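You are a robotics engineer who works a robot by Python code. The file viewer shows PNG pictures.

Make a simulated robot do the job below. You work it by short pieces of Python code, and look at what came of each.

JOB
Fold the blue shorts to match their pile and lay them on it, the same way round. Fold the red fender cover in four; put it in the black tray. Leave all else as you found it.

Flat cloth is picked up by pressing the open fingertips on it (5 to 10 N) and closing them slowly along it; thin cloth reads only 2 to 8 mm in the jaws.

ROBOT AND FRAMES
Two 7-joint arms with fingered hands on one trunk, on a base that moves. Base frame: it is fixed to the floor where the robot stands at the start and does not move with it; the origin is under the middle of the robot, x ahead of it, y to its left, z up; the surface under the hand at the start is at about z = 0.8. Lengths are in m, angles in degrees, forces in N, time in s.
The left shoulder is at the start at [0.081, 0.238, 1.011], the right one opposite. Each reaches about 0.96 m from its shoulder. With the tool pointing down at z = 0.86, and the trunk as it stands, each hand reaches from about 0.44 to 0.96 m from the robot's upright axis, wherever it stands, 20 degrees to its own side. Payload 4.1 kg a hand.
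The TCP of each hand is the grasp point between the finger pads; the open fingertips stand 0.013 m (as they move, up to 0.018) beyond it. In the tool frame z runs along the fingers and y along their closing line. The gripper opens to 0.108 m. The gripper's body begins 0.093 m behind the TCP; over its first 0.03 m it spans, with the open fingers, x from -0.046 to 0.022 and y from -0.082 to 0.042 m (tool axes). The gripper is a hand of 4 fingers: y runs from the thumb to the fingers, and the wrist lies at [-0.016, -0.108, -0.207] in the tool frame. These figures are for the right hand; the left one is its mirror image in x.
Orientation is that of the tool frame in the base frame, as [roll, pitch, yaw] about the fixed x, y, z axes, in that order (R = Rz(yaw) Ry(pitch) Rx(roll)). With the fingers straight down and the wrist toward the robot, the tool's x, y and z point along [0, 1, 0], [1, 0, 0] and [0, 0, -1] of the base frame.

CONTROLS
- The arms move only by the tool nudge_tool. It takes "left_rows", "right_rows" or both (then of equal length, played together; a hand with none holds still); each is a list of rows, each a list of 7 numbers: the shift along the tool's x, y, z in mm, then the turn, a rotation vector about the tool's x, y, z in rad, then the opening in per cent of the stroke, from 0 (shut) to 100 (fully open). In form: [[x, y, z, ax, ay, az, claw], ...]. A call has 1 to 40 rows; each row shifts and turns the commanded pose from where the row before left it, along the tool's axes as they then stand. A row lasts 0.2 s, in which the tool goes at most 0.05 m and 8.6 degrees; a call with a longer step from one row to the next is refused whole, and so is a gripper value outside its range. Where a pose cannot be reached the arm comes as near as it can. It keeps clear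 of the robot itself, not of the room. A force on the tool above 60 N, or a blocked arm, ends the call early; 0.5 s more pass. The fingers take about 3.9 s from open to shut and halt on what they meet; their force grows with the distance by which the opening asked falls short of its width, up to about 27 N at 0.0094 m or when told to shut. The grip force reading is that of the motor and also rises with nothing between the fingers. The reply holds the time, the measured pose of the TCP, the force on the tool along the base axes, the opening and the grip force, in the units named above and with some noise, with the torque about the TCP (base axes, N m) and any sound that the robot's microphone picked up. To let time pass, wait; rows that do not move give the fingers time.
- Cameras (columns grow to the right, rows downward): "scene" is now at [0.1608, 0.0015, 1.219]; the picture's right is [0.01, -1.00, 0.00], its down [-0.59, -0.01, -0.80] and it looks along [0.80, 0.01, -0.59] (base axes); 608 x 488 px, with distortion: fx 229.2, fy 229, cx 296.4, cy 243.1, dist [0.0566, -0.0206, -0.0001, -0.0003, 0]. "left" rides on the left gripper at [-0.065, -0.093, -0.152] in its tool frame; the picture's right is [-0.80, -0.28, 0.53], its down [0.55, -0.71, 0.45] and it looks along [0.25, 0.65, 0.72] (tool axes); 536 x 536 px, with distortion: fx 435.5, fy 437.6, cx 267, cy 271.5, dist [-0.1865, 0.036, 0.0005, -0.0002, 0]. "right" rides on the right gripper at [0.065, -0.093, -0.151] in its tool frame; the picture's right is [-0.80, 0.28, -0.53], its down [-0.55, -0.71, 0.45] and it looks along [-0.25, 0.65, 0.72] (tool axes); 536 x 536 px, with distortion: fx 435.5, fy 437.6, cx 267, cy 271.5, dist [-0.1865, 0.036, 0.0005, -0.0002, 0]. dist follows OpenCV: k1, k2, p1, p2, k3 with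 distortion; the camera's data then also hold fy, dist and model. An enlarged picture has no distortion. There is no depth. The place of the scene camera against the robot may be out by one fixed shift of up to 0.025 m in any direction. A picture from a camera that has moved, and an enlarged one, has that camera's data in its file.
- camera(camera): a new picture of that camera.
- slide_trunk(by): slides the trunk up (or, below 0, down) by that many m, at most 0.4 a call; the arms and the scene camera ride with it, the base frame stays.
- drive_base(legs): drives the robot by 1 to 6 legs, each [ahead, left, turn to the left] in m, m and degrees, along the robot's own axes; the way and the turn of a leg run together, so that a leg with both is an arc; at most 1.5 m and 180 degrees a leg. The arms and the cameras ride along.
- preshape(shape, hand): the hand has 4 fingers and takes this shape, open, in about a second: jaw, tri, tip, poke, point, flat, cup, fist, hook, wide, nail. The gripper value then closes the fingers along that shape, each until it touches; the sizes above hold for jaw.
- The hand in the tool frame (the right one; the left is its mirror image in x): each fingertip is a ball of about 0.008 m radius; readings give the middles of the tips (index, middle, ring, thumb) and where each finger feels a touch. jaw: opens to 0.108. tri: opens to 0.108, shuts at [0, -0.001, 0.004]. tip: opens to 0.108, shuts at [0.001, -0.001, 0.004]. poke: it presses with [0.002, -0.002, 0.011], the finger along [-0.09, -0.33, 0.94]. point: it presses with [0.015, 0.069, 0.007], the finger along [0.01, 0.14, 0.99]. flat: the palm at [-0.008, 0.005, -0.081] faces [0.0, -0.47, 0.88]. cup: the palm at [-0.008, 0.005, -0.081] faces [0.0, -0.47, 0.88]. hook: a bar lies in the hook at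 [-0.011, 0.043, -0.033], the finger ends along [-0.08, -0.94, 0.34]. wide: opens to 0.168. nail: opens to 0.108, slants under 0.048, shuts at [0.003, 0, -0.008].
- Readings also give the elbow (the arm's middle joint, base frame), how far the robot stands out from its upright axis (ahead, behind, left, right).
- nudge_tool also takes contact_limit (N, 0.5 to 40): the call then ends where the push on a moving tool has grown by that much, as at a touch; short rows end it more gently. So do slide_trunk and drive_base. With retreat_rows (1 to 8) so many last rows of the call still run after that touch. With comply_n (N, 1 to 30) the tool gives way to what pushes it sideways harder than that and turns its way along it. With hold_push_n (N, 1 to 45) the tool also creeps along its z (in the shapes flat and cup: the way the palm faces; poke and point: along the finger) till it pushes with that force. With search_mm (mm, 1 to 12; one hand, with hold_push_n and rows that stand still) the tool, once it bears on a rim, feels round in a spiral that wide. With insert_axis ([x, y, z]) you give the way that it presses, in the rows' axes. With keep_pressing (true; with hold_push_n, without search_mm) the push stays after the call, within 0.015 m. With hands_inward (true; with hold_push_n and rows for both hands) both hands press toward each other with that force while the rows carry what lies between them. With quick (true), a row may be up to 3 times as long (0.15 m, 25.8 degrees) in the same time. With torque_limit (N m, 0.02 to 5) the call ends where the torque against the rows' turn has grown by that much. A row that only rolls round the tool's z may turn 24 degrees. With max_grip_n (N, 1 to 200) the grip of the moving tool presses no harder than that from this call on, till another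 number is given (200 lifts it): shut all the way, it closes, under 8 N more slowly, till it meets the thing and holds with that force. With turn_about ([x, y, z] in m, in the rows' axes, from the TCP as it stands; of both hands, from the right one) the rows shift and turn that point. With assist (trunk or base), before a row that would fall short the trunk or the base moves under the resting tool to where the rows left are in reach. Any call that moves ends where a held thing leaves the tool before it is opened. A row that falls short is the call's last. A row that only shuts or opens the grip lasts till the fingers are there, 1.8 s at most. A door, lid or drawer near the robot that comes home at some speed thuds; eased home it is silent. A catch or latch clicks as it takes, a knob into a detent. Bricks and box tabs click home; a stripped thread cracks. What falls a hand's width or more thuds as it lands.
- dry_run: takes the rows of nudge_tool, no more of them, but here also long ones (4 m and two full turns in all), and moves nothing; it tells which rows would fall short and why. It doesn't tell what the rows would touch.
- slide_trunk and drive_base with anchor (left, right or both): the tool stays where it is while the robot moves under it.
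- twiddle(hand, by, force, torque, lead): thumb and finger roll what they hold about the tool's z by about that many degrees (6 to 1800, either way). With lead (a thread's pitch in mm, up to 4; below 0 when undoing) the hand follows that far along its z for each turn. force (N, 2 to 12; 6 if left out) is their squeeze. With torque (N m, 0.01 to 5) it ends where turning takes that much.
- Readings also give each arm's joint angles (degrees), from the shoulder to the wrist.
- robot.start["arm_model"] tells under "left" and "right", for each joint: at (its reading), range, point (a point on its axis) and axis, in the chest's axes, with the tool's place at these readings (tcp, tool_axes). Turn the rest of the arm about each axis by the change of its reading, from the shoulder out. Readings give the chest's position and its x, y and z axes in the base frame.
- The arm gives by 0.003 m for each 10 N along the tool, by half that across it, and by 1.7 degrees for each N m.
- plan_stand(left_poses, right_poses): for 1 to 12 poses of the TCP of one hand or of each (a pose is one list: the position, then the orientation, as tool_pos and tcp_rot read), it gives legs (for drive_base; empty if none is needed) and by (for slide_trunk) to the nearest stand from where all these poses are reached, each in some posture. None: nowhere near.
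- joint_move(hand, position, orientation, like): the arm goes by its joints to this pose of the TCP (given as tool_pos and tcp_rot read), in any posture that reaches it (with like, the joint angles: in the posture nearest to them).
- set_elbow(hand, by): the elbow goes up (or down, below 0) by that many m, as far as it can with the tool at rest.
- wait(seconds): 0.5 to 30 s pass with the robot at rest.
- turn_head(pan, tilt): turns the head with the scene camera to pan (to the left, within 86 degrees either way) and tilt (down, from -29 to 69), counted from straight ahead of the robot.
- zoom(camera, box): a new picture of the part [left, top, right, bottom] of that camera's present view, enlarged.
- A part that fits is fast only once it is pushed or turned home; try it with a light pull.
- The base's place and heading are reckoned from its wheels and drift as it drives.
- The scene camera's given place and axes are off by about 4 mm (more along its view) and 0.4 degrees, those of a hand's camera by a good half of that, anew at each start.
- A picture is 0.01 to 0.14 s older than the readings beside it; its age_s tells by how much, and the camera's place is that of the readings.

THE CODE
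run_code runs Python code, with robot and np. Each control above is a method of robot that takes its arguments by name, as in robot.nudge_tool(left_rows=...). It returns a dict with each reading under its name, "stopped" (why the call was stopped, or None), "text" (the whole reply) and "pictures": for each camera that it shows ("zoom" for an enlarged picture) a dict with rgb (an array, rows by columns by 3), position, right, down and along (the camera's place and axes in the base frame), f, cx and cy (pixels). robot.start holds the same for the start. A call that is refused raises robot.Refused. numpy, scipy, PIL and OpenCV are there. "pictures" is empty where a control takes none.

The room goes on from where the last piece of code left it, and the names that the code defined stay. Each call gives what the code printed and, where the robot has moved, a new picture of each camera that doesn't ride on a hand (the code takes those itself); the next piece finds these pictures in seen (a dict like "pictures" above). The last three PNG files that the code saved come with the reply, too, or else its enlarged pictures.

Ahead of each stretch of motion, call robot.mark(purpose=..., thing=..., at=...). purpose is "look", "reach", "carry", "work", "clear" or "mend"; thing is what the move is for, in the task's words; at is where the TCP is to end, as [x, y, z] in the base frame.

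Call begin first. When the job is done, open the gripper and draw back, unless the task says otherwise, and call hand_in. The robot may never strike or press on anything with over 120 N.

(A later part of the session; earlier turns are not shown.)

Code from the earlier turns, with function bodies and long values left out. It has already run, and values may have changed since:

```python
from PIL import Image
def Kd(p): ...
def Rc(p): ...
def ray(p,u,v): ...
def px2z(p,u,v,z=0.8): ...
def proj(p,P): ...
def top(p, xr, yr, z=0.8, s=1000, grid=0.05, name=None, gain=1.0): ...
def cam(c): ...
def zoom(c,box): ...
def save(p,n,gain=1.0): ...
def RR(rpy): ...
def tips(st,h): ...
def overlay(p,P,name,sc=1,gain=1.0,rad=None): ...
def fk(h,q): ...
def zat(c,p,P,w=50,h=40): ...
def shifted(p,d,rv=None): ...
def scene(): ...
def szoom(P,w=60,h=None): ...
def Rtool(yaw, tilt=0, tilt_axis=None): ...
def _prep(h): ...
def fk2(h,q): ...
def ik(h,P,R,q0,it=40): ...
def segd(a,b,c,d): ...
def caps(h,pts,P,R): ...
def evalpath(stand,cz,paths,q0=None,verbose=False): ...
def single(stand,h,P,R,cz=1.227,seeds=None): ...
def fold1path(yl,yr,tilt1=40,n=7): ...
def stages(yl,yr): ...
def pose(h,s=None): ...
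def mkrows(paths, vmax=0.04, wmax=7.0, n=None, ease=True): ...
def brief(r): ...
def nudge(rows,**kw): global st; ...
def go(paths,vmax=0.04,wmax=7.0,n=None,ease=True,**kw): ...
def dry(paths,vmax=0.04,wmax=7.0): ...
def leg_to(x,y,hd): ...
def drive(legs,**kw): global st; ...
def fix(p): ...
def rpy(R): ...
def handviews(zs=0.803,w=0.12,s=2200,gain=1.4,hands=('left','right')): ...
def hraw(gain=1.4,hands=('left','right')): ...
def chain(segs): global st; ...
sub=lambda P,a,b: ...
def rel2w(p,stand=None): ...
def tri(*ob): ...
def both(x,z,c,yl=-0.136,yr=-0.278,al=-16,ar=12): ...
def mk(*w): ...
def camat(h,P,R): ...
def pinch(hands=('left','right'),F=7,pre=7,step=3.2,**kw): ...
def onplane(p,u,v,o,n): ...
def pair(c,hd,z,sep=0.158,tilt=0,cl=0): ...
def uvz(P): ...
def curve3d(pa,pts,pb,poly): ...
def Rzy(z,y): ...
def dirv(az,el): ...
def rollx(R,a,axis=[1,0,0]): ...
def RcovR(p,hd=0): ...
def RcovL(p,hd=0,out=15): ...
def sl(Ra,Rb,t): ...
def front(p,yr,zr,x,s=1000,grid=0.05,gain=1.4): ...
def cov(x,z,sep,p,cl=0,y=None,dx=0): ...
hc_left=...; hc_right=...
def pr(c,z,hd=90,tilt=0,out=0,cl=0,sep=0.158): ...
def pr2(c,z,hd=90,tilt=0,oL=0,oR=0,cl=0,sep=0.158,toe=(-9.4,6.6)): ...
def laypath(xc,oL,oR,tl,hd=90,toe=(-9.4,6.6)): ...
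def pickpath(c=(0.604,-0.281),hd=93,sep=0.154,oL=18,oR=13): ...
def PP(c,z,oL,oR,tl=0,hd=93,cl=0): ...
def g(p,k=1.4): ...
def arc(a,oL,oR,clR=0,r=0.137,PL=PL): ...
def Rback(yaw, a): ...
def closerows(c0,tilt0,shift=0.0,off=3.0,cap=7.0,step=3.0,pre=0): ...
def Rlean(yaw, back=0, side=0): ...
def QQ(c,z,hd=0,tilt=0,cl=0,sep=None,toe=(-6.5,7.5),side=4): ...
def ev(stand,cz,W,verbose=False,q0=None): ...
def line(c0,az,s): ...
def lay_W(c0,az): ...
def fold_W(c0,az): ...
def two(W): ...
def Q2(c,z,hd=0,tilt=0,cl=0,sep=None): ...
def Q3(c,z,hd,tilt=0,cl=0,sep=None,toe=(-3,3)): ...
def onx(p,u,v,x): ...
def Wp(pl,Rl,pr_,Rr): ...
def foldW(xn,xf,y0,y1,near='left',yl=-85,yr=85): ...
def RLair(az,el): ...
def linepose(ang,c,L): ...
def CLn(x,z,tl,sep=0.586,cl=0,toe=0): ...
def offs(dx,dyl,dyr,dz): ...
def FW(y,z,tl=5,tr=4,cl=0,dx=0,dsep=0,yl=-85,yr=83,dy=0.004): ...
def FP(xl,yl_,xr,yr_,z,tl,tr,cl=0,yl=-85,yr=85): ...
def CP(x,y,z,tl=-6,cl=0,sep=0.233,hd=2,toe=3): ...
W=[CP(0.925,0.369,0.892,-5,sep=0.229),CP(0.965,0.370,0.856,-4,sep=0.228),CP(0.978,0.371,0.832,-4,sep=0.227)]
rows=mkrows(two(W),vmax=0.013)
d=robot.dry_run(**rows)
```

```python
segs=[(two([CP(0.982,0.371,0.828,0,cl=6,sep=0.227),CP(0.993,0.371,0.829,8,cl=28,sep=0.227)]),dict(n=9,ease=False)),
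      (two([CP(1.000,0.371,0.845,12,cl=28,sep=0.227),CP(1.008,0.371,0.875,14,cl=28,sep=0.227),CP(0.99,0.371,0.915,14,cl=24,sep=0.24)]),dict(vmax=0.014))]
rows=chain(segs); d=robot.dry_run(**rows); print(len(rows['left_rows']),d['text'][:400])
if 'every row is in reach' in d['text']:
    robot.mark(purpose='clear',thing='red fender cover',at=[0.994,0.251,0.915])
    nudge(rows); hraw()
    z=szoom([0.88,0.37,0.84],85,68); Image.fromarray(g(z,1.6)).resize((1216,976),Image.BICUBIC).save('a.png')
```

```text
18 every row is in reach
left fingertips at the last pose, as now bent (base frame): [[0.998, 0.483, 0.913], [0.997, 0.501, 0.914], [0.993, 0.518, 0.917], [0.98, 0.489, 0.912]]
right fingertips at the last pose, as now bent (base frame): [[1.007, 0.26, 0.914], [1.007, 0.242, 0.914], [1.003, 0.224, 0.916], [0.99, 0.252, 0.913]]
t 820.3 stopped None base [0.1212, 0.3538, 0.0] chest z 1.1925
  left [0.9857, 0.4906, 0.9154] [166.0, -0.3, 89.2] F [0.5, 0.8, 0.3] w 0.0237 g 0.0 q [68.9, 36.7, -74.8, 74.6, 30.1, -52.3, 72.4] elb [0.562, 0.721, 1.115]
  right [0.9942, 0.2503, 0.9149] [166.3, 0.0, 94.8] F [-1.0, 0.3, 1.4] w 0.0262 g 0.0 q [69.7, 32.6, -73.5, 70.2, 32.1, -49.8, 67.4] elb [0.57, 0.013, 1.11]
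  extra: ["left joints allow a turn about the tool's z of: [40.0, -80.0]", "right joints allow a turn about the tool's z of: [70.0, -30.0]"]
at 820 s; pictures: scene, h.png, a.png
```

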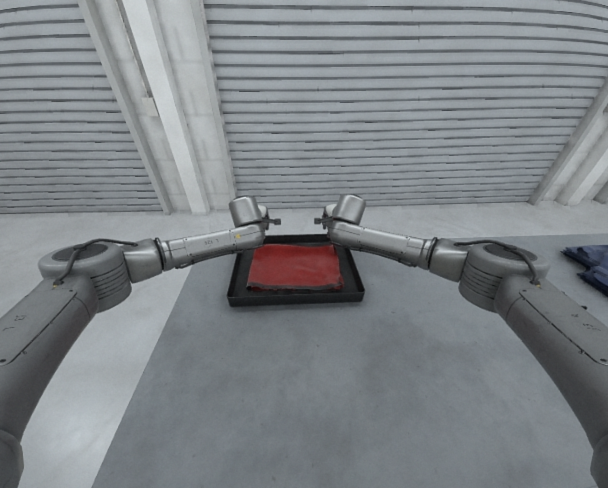

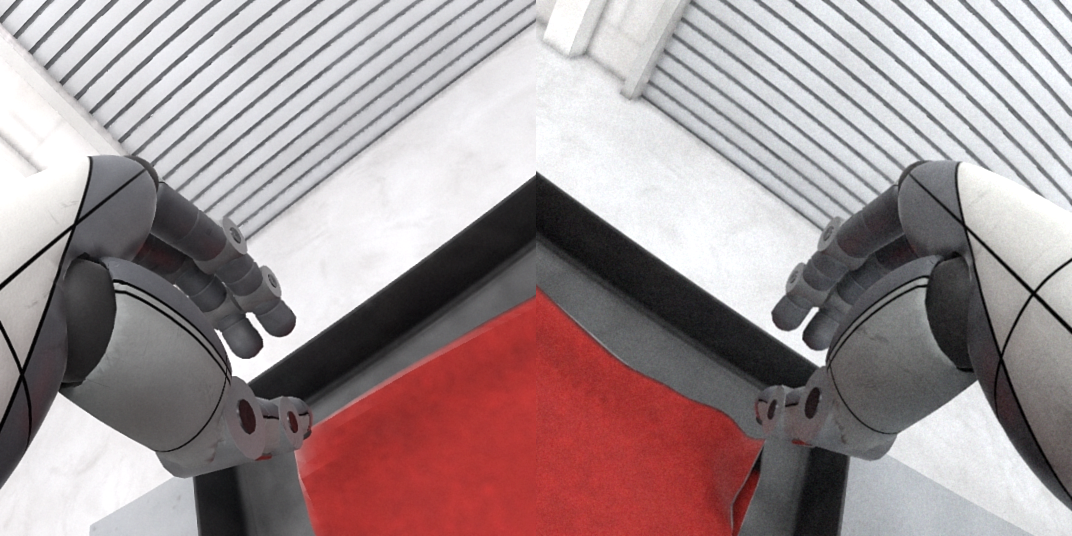

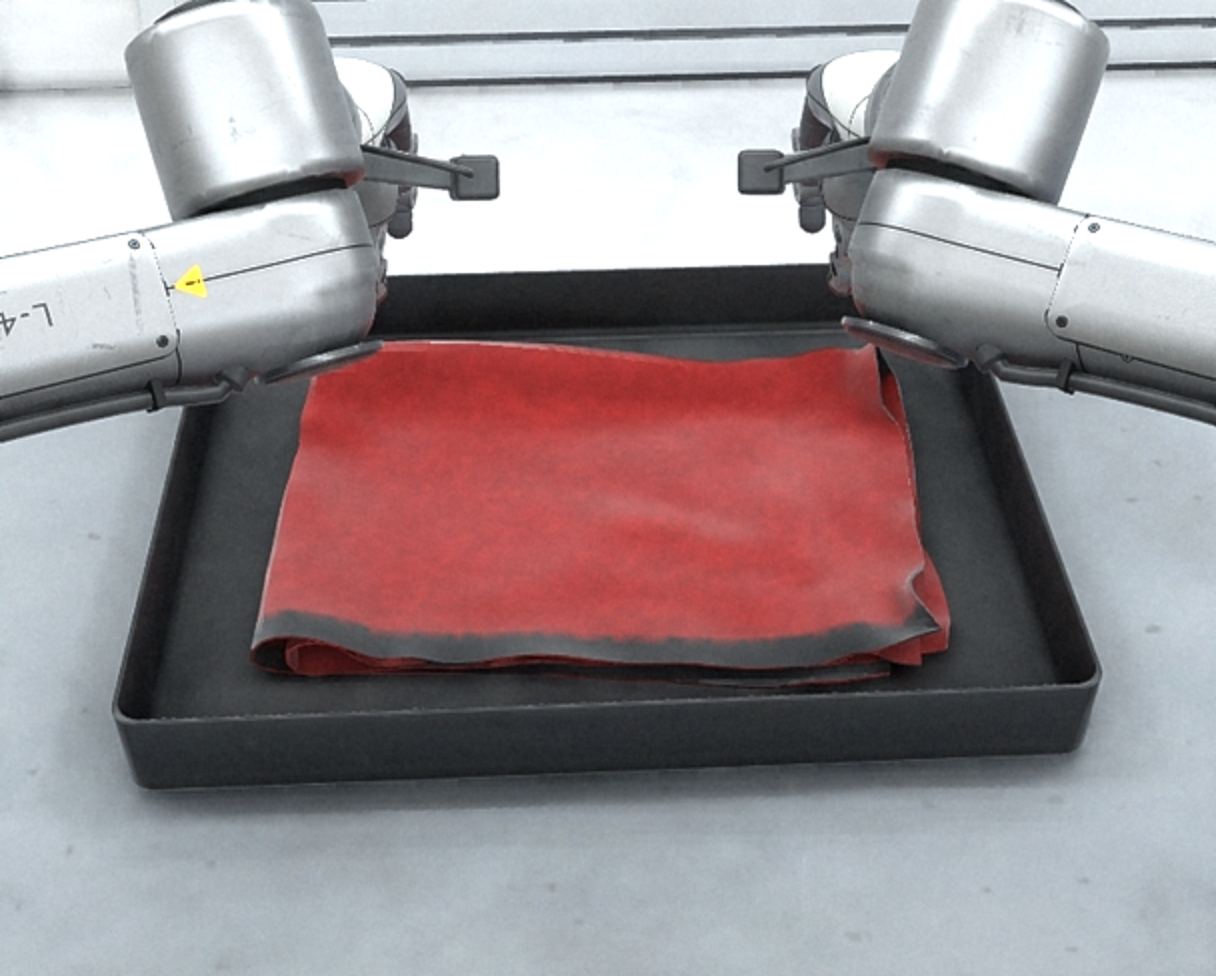

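```python
print('far right',tri((hc_right,764-536,441),(z,873/2,346/2)))
hl1,hr1=hc_left,hc_right
# far edge: match the two hand cameras along the edge
eL=[(315,424),(360,398),(420,364),(480,328),(535,298)]
eR=np.array([(1,288),(40,322),(75,352),(105,374),(140,392),(180,407),(205,428)],float)
eS=np.array([(385,341),(450,341),(540,345),(620,352),(690,360),(740,360),(790,353),(840,348)])/2
def dense(e): 
    t=np.linspace(0,len(e)-1,300); return np.c_[np.interp(t,range(len(e)),e[:,0]),np.interp(t,range(len(e)),e[:,1])]
for nm,cam_,pts in (('L',hl1,eL),('R',hr1,eR[1:])):
    for u,v in pts:
        b=min((sum(tri((cam_,u,v),(z,a,c))[1]),k) for k,(a,c) in enumerate(dense(eS)))
        print(nm,(u,v),round(b[0],1),tri((cam_,u,v),(z,*dense(eS)[b[1]]))[0])
```

```text
far right (array([1.0043, 0.2226, 0.836 ]), [4.0, 2.0])
L (315, 424) 14.9 [0.9826 0.4983 0.8599]
L (360, 398) 0.2 [0.9971 0.4803 0.8444]
L (420, 364) 0.2 [0.9963 0.4431 0.8439]
L (480, 328) 0.5 [0.9981 0.4065 0.84  ]
L (535, 298) 0.3 [0.9961 0.3741 0.8379]
R (np.float64(40.0), np.float64(322.0)) 0.5 [1.0087 0.3454 0.8239]
R (np.float64(75.0), np.float64(352.0)) 0.1 [1.0079 0.32   0.8216]
R (np.float64(105.0), np.float64(374.0)) 0.3 [1.0068 0.2989 0.8225]
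R (np.float64(140.0), np.float64(392.0)) 0.0 [1.0085 0.2769 0.8249]
R (np.float64(180.0), np.float64(407.0)) 0.3 [1.0184 0.2509 0.8205]
R (np.float64(205.0), np.float64(428.0)) 9.6 [1.0027 0.24   0.8364]
at 820 s; pictures: none, as the robot has not moved
```

```python
P={'left':[(np.array([0.93,0.53,0.97]),Rback(0,14),45),(np.array([0.80,0.63,1.03]),Rback(0,14),85)],
   'right':[(np.array([0.935,0.21,0.97]),Rback(4,14),45),(np.array([0.78,0.11,1.06]),Rback(4,14),85)]}
rows=mkrows(P,vmax=0.022); d=robot.dry_run(**rows); print(len(rows['left_rows']),d['text'][:100])
if 'every row is in reach' in d['text']:
    robot.mark(purpose='clear',thing='red fender cover',at=[0.78,0.11,1.06]); nudge(rows)
    z=szoom([0.89,0.375,0.83],80); save(z,'z.png',1.5)
    top(z,(0.70,1.10),(0.12,0.64),z=0.82,s=1600,grid=0.05,name='t.png',gain=1.4)
    hraw()
```

```text
18 every row is in reach
left fingertips at the last pose, as now bent (base frame): [[0.822, 0.622, 1.
t 824.4 stopped None base [0.1212, 0.3538, 0.0] chest z 1.1912
  left [0.8006, 0.631, 1.0291] [165.8, 0.2, 89.8] F [1.5, -0.8, 0.8] w 0.0947 g 0.0 q [62.2, 74.3, -66.5, 123.4, 35.2, -63.5, 78.1] elb [0.423, 0.91, 1.2]
  right [0.7791, 0.1109, 1.0598] [165.8, 0.0, 93.8] F [0.2, -0.5, 1.2] w 0.0954 g 0.1 q [64.9, 73.6, -64.0, 128.3, 38.9, -67.8, 76.7] elb [0.431, -0.198, 1.209]
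  extra: ["left joints allow a turn about the tool's z of: [230.0, -100.0]", "right joints allow a turn about the tool's z of: [100.0, -230.0]"]
at 824 s; pictures: scene, z.png, t.png, h.png
```

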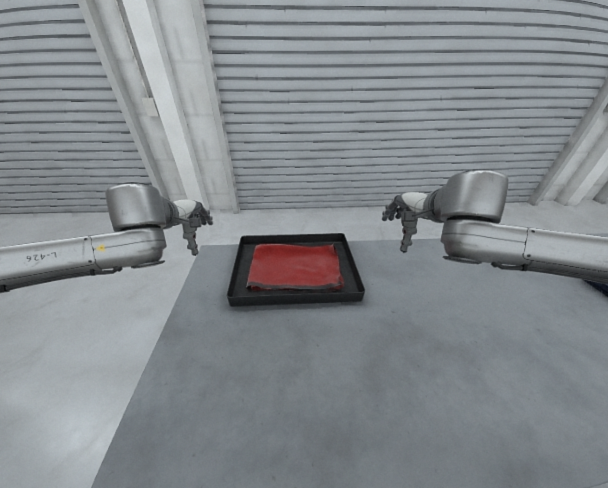

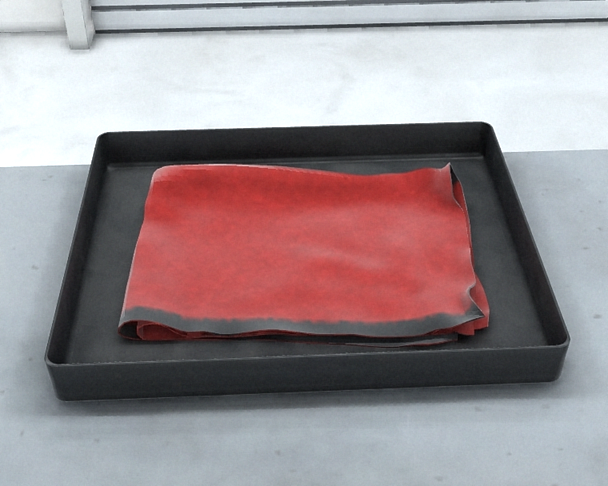

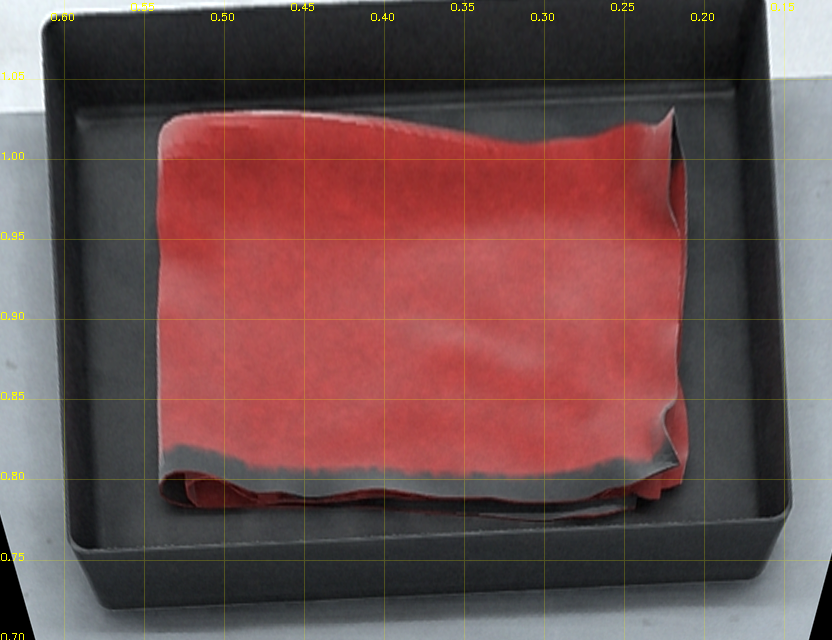

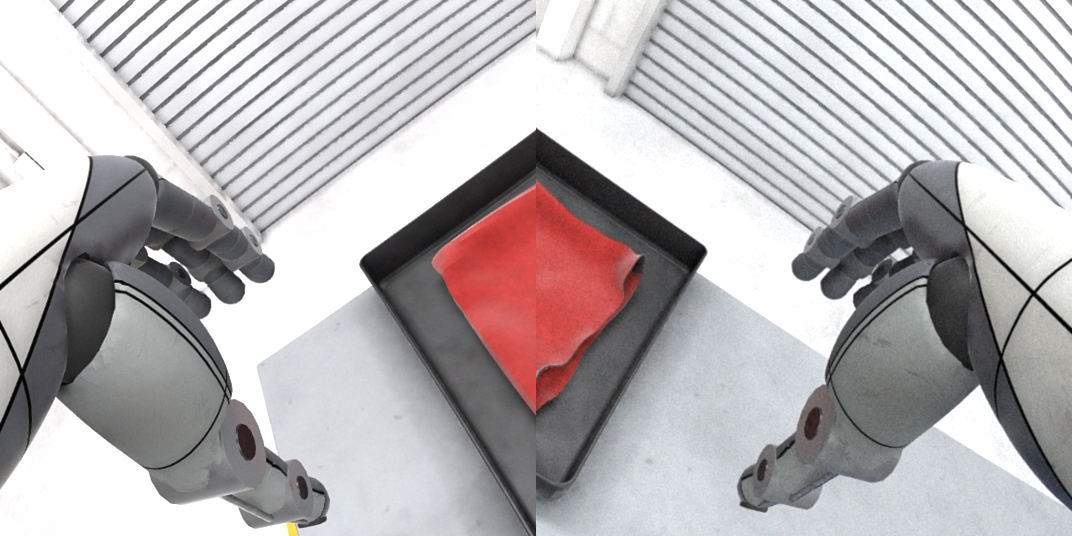

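Request:
hand_in()

```text
Handed in.
```

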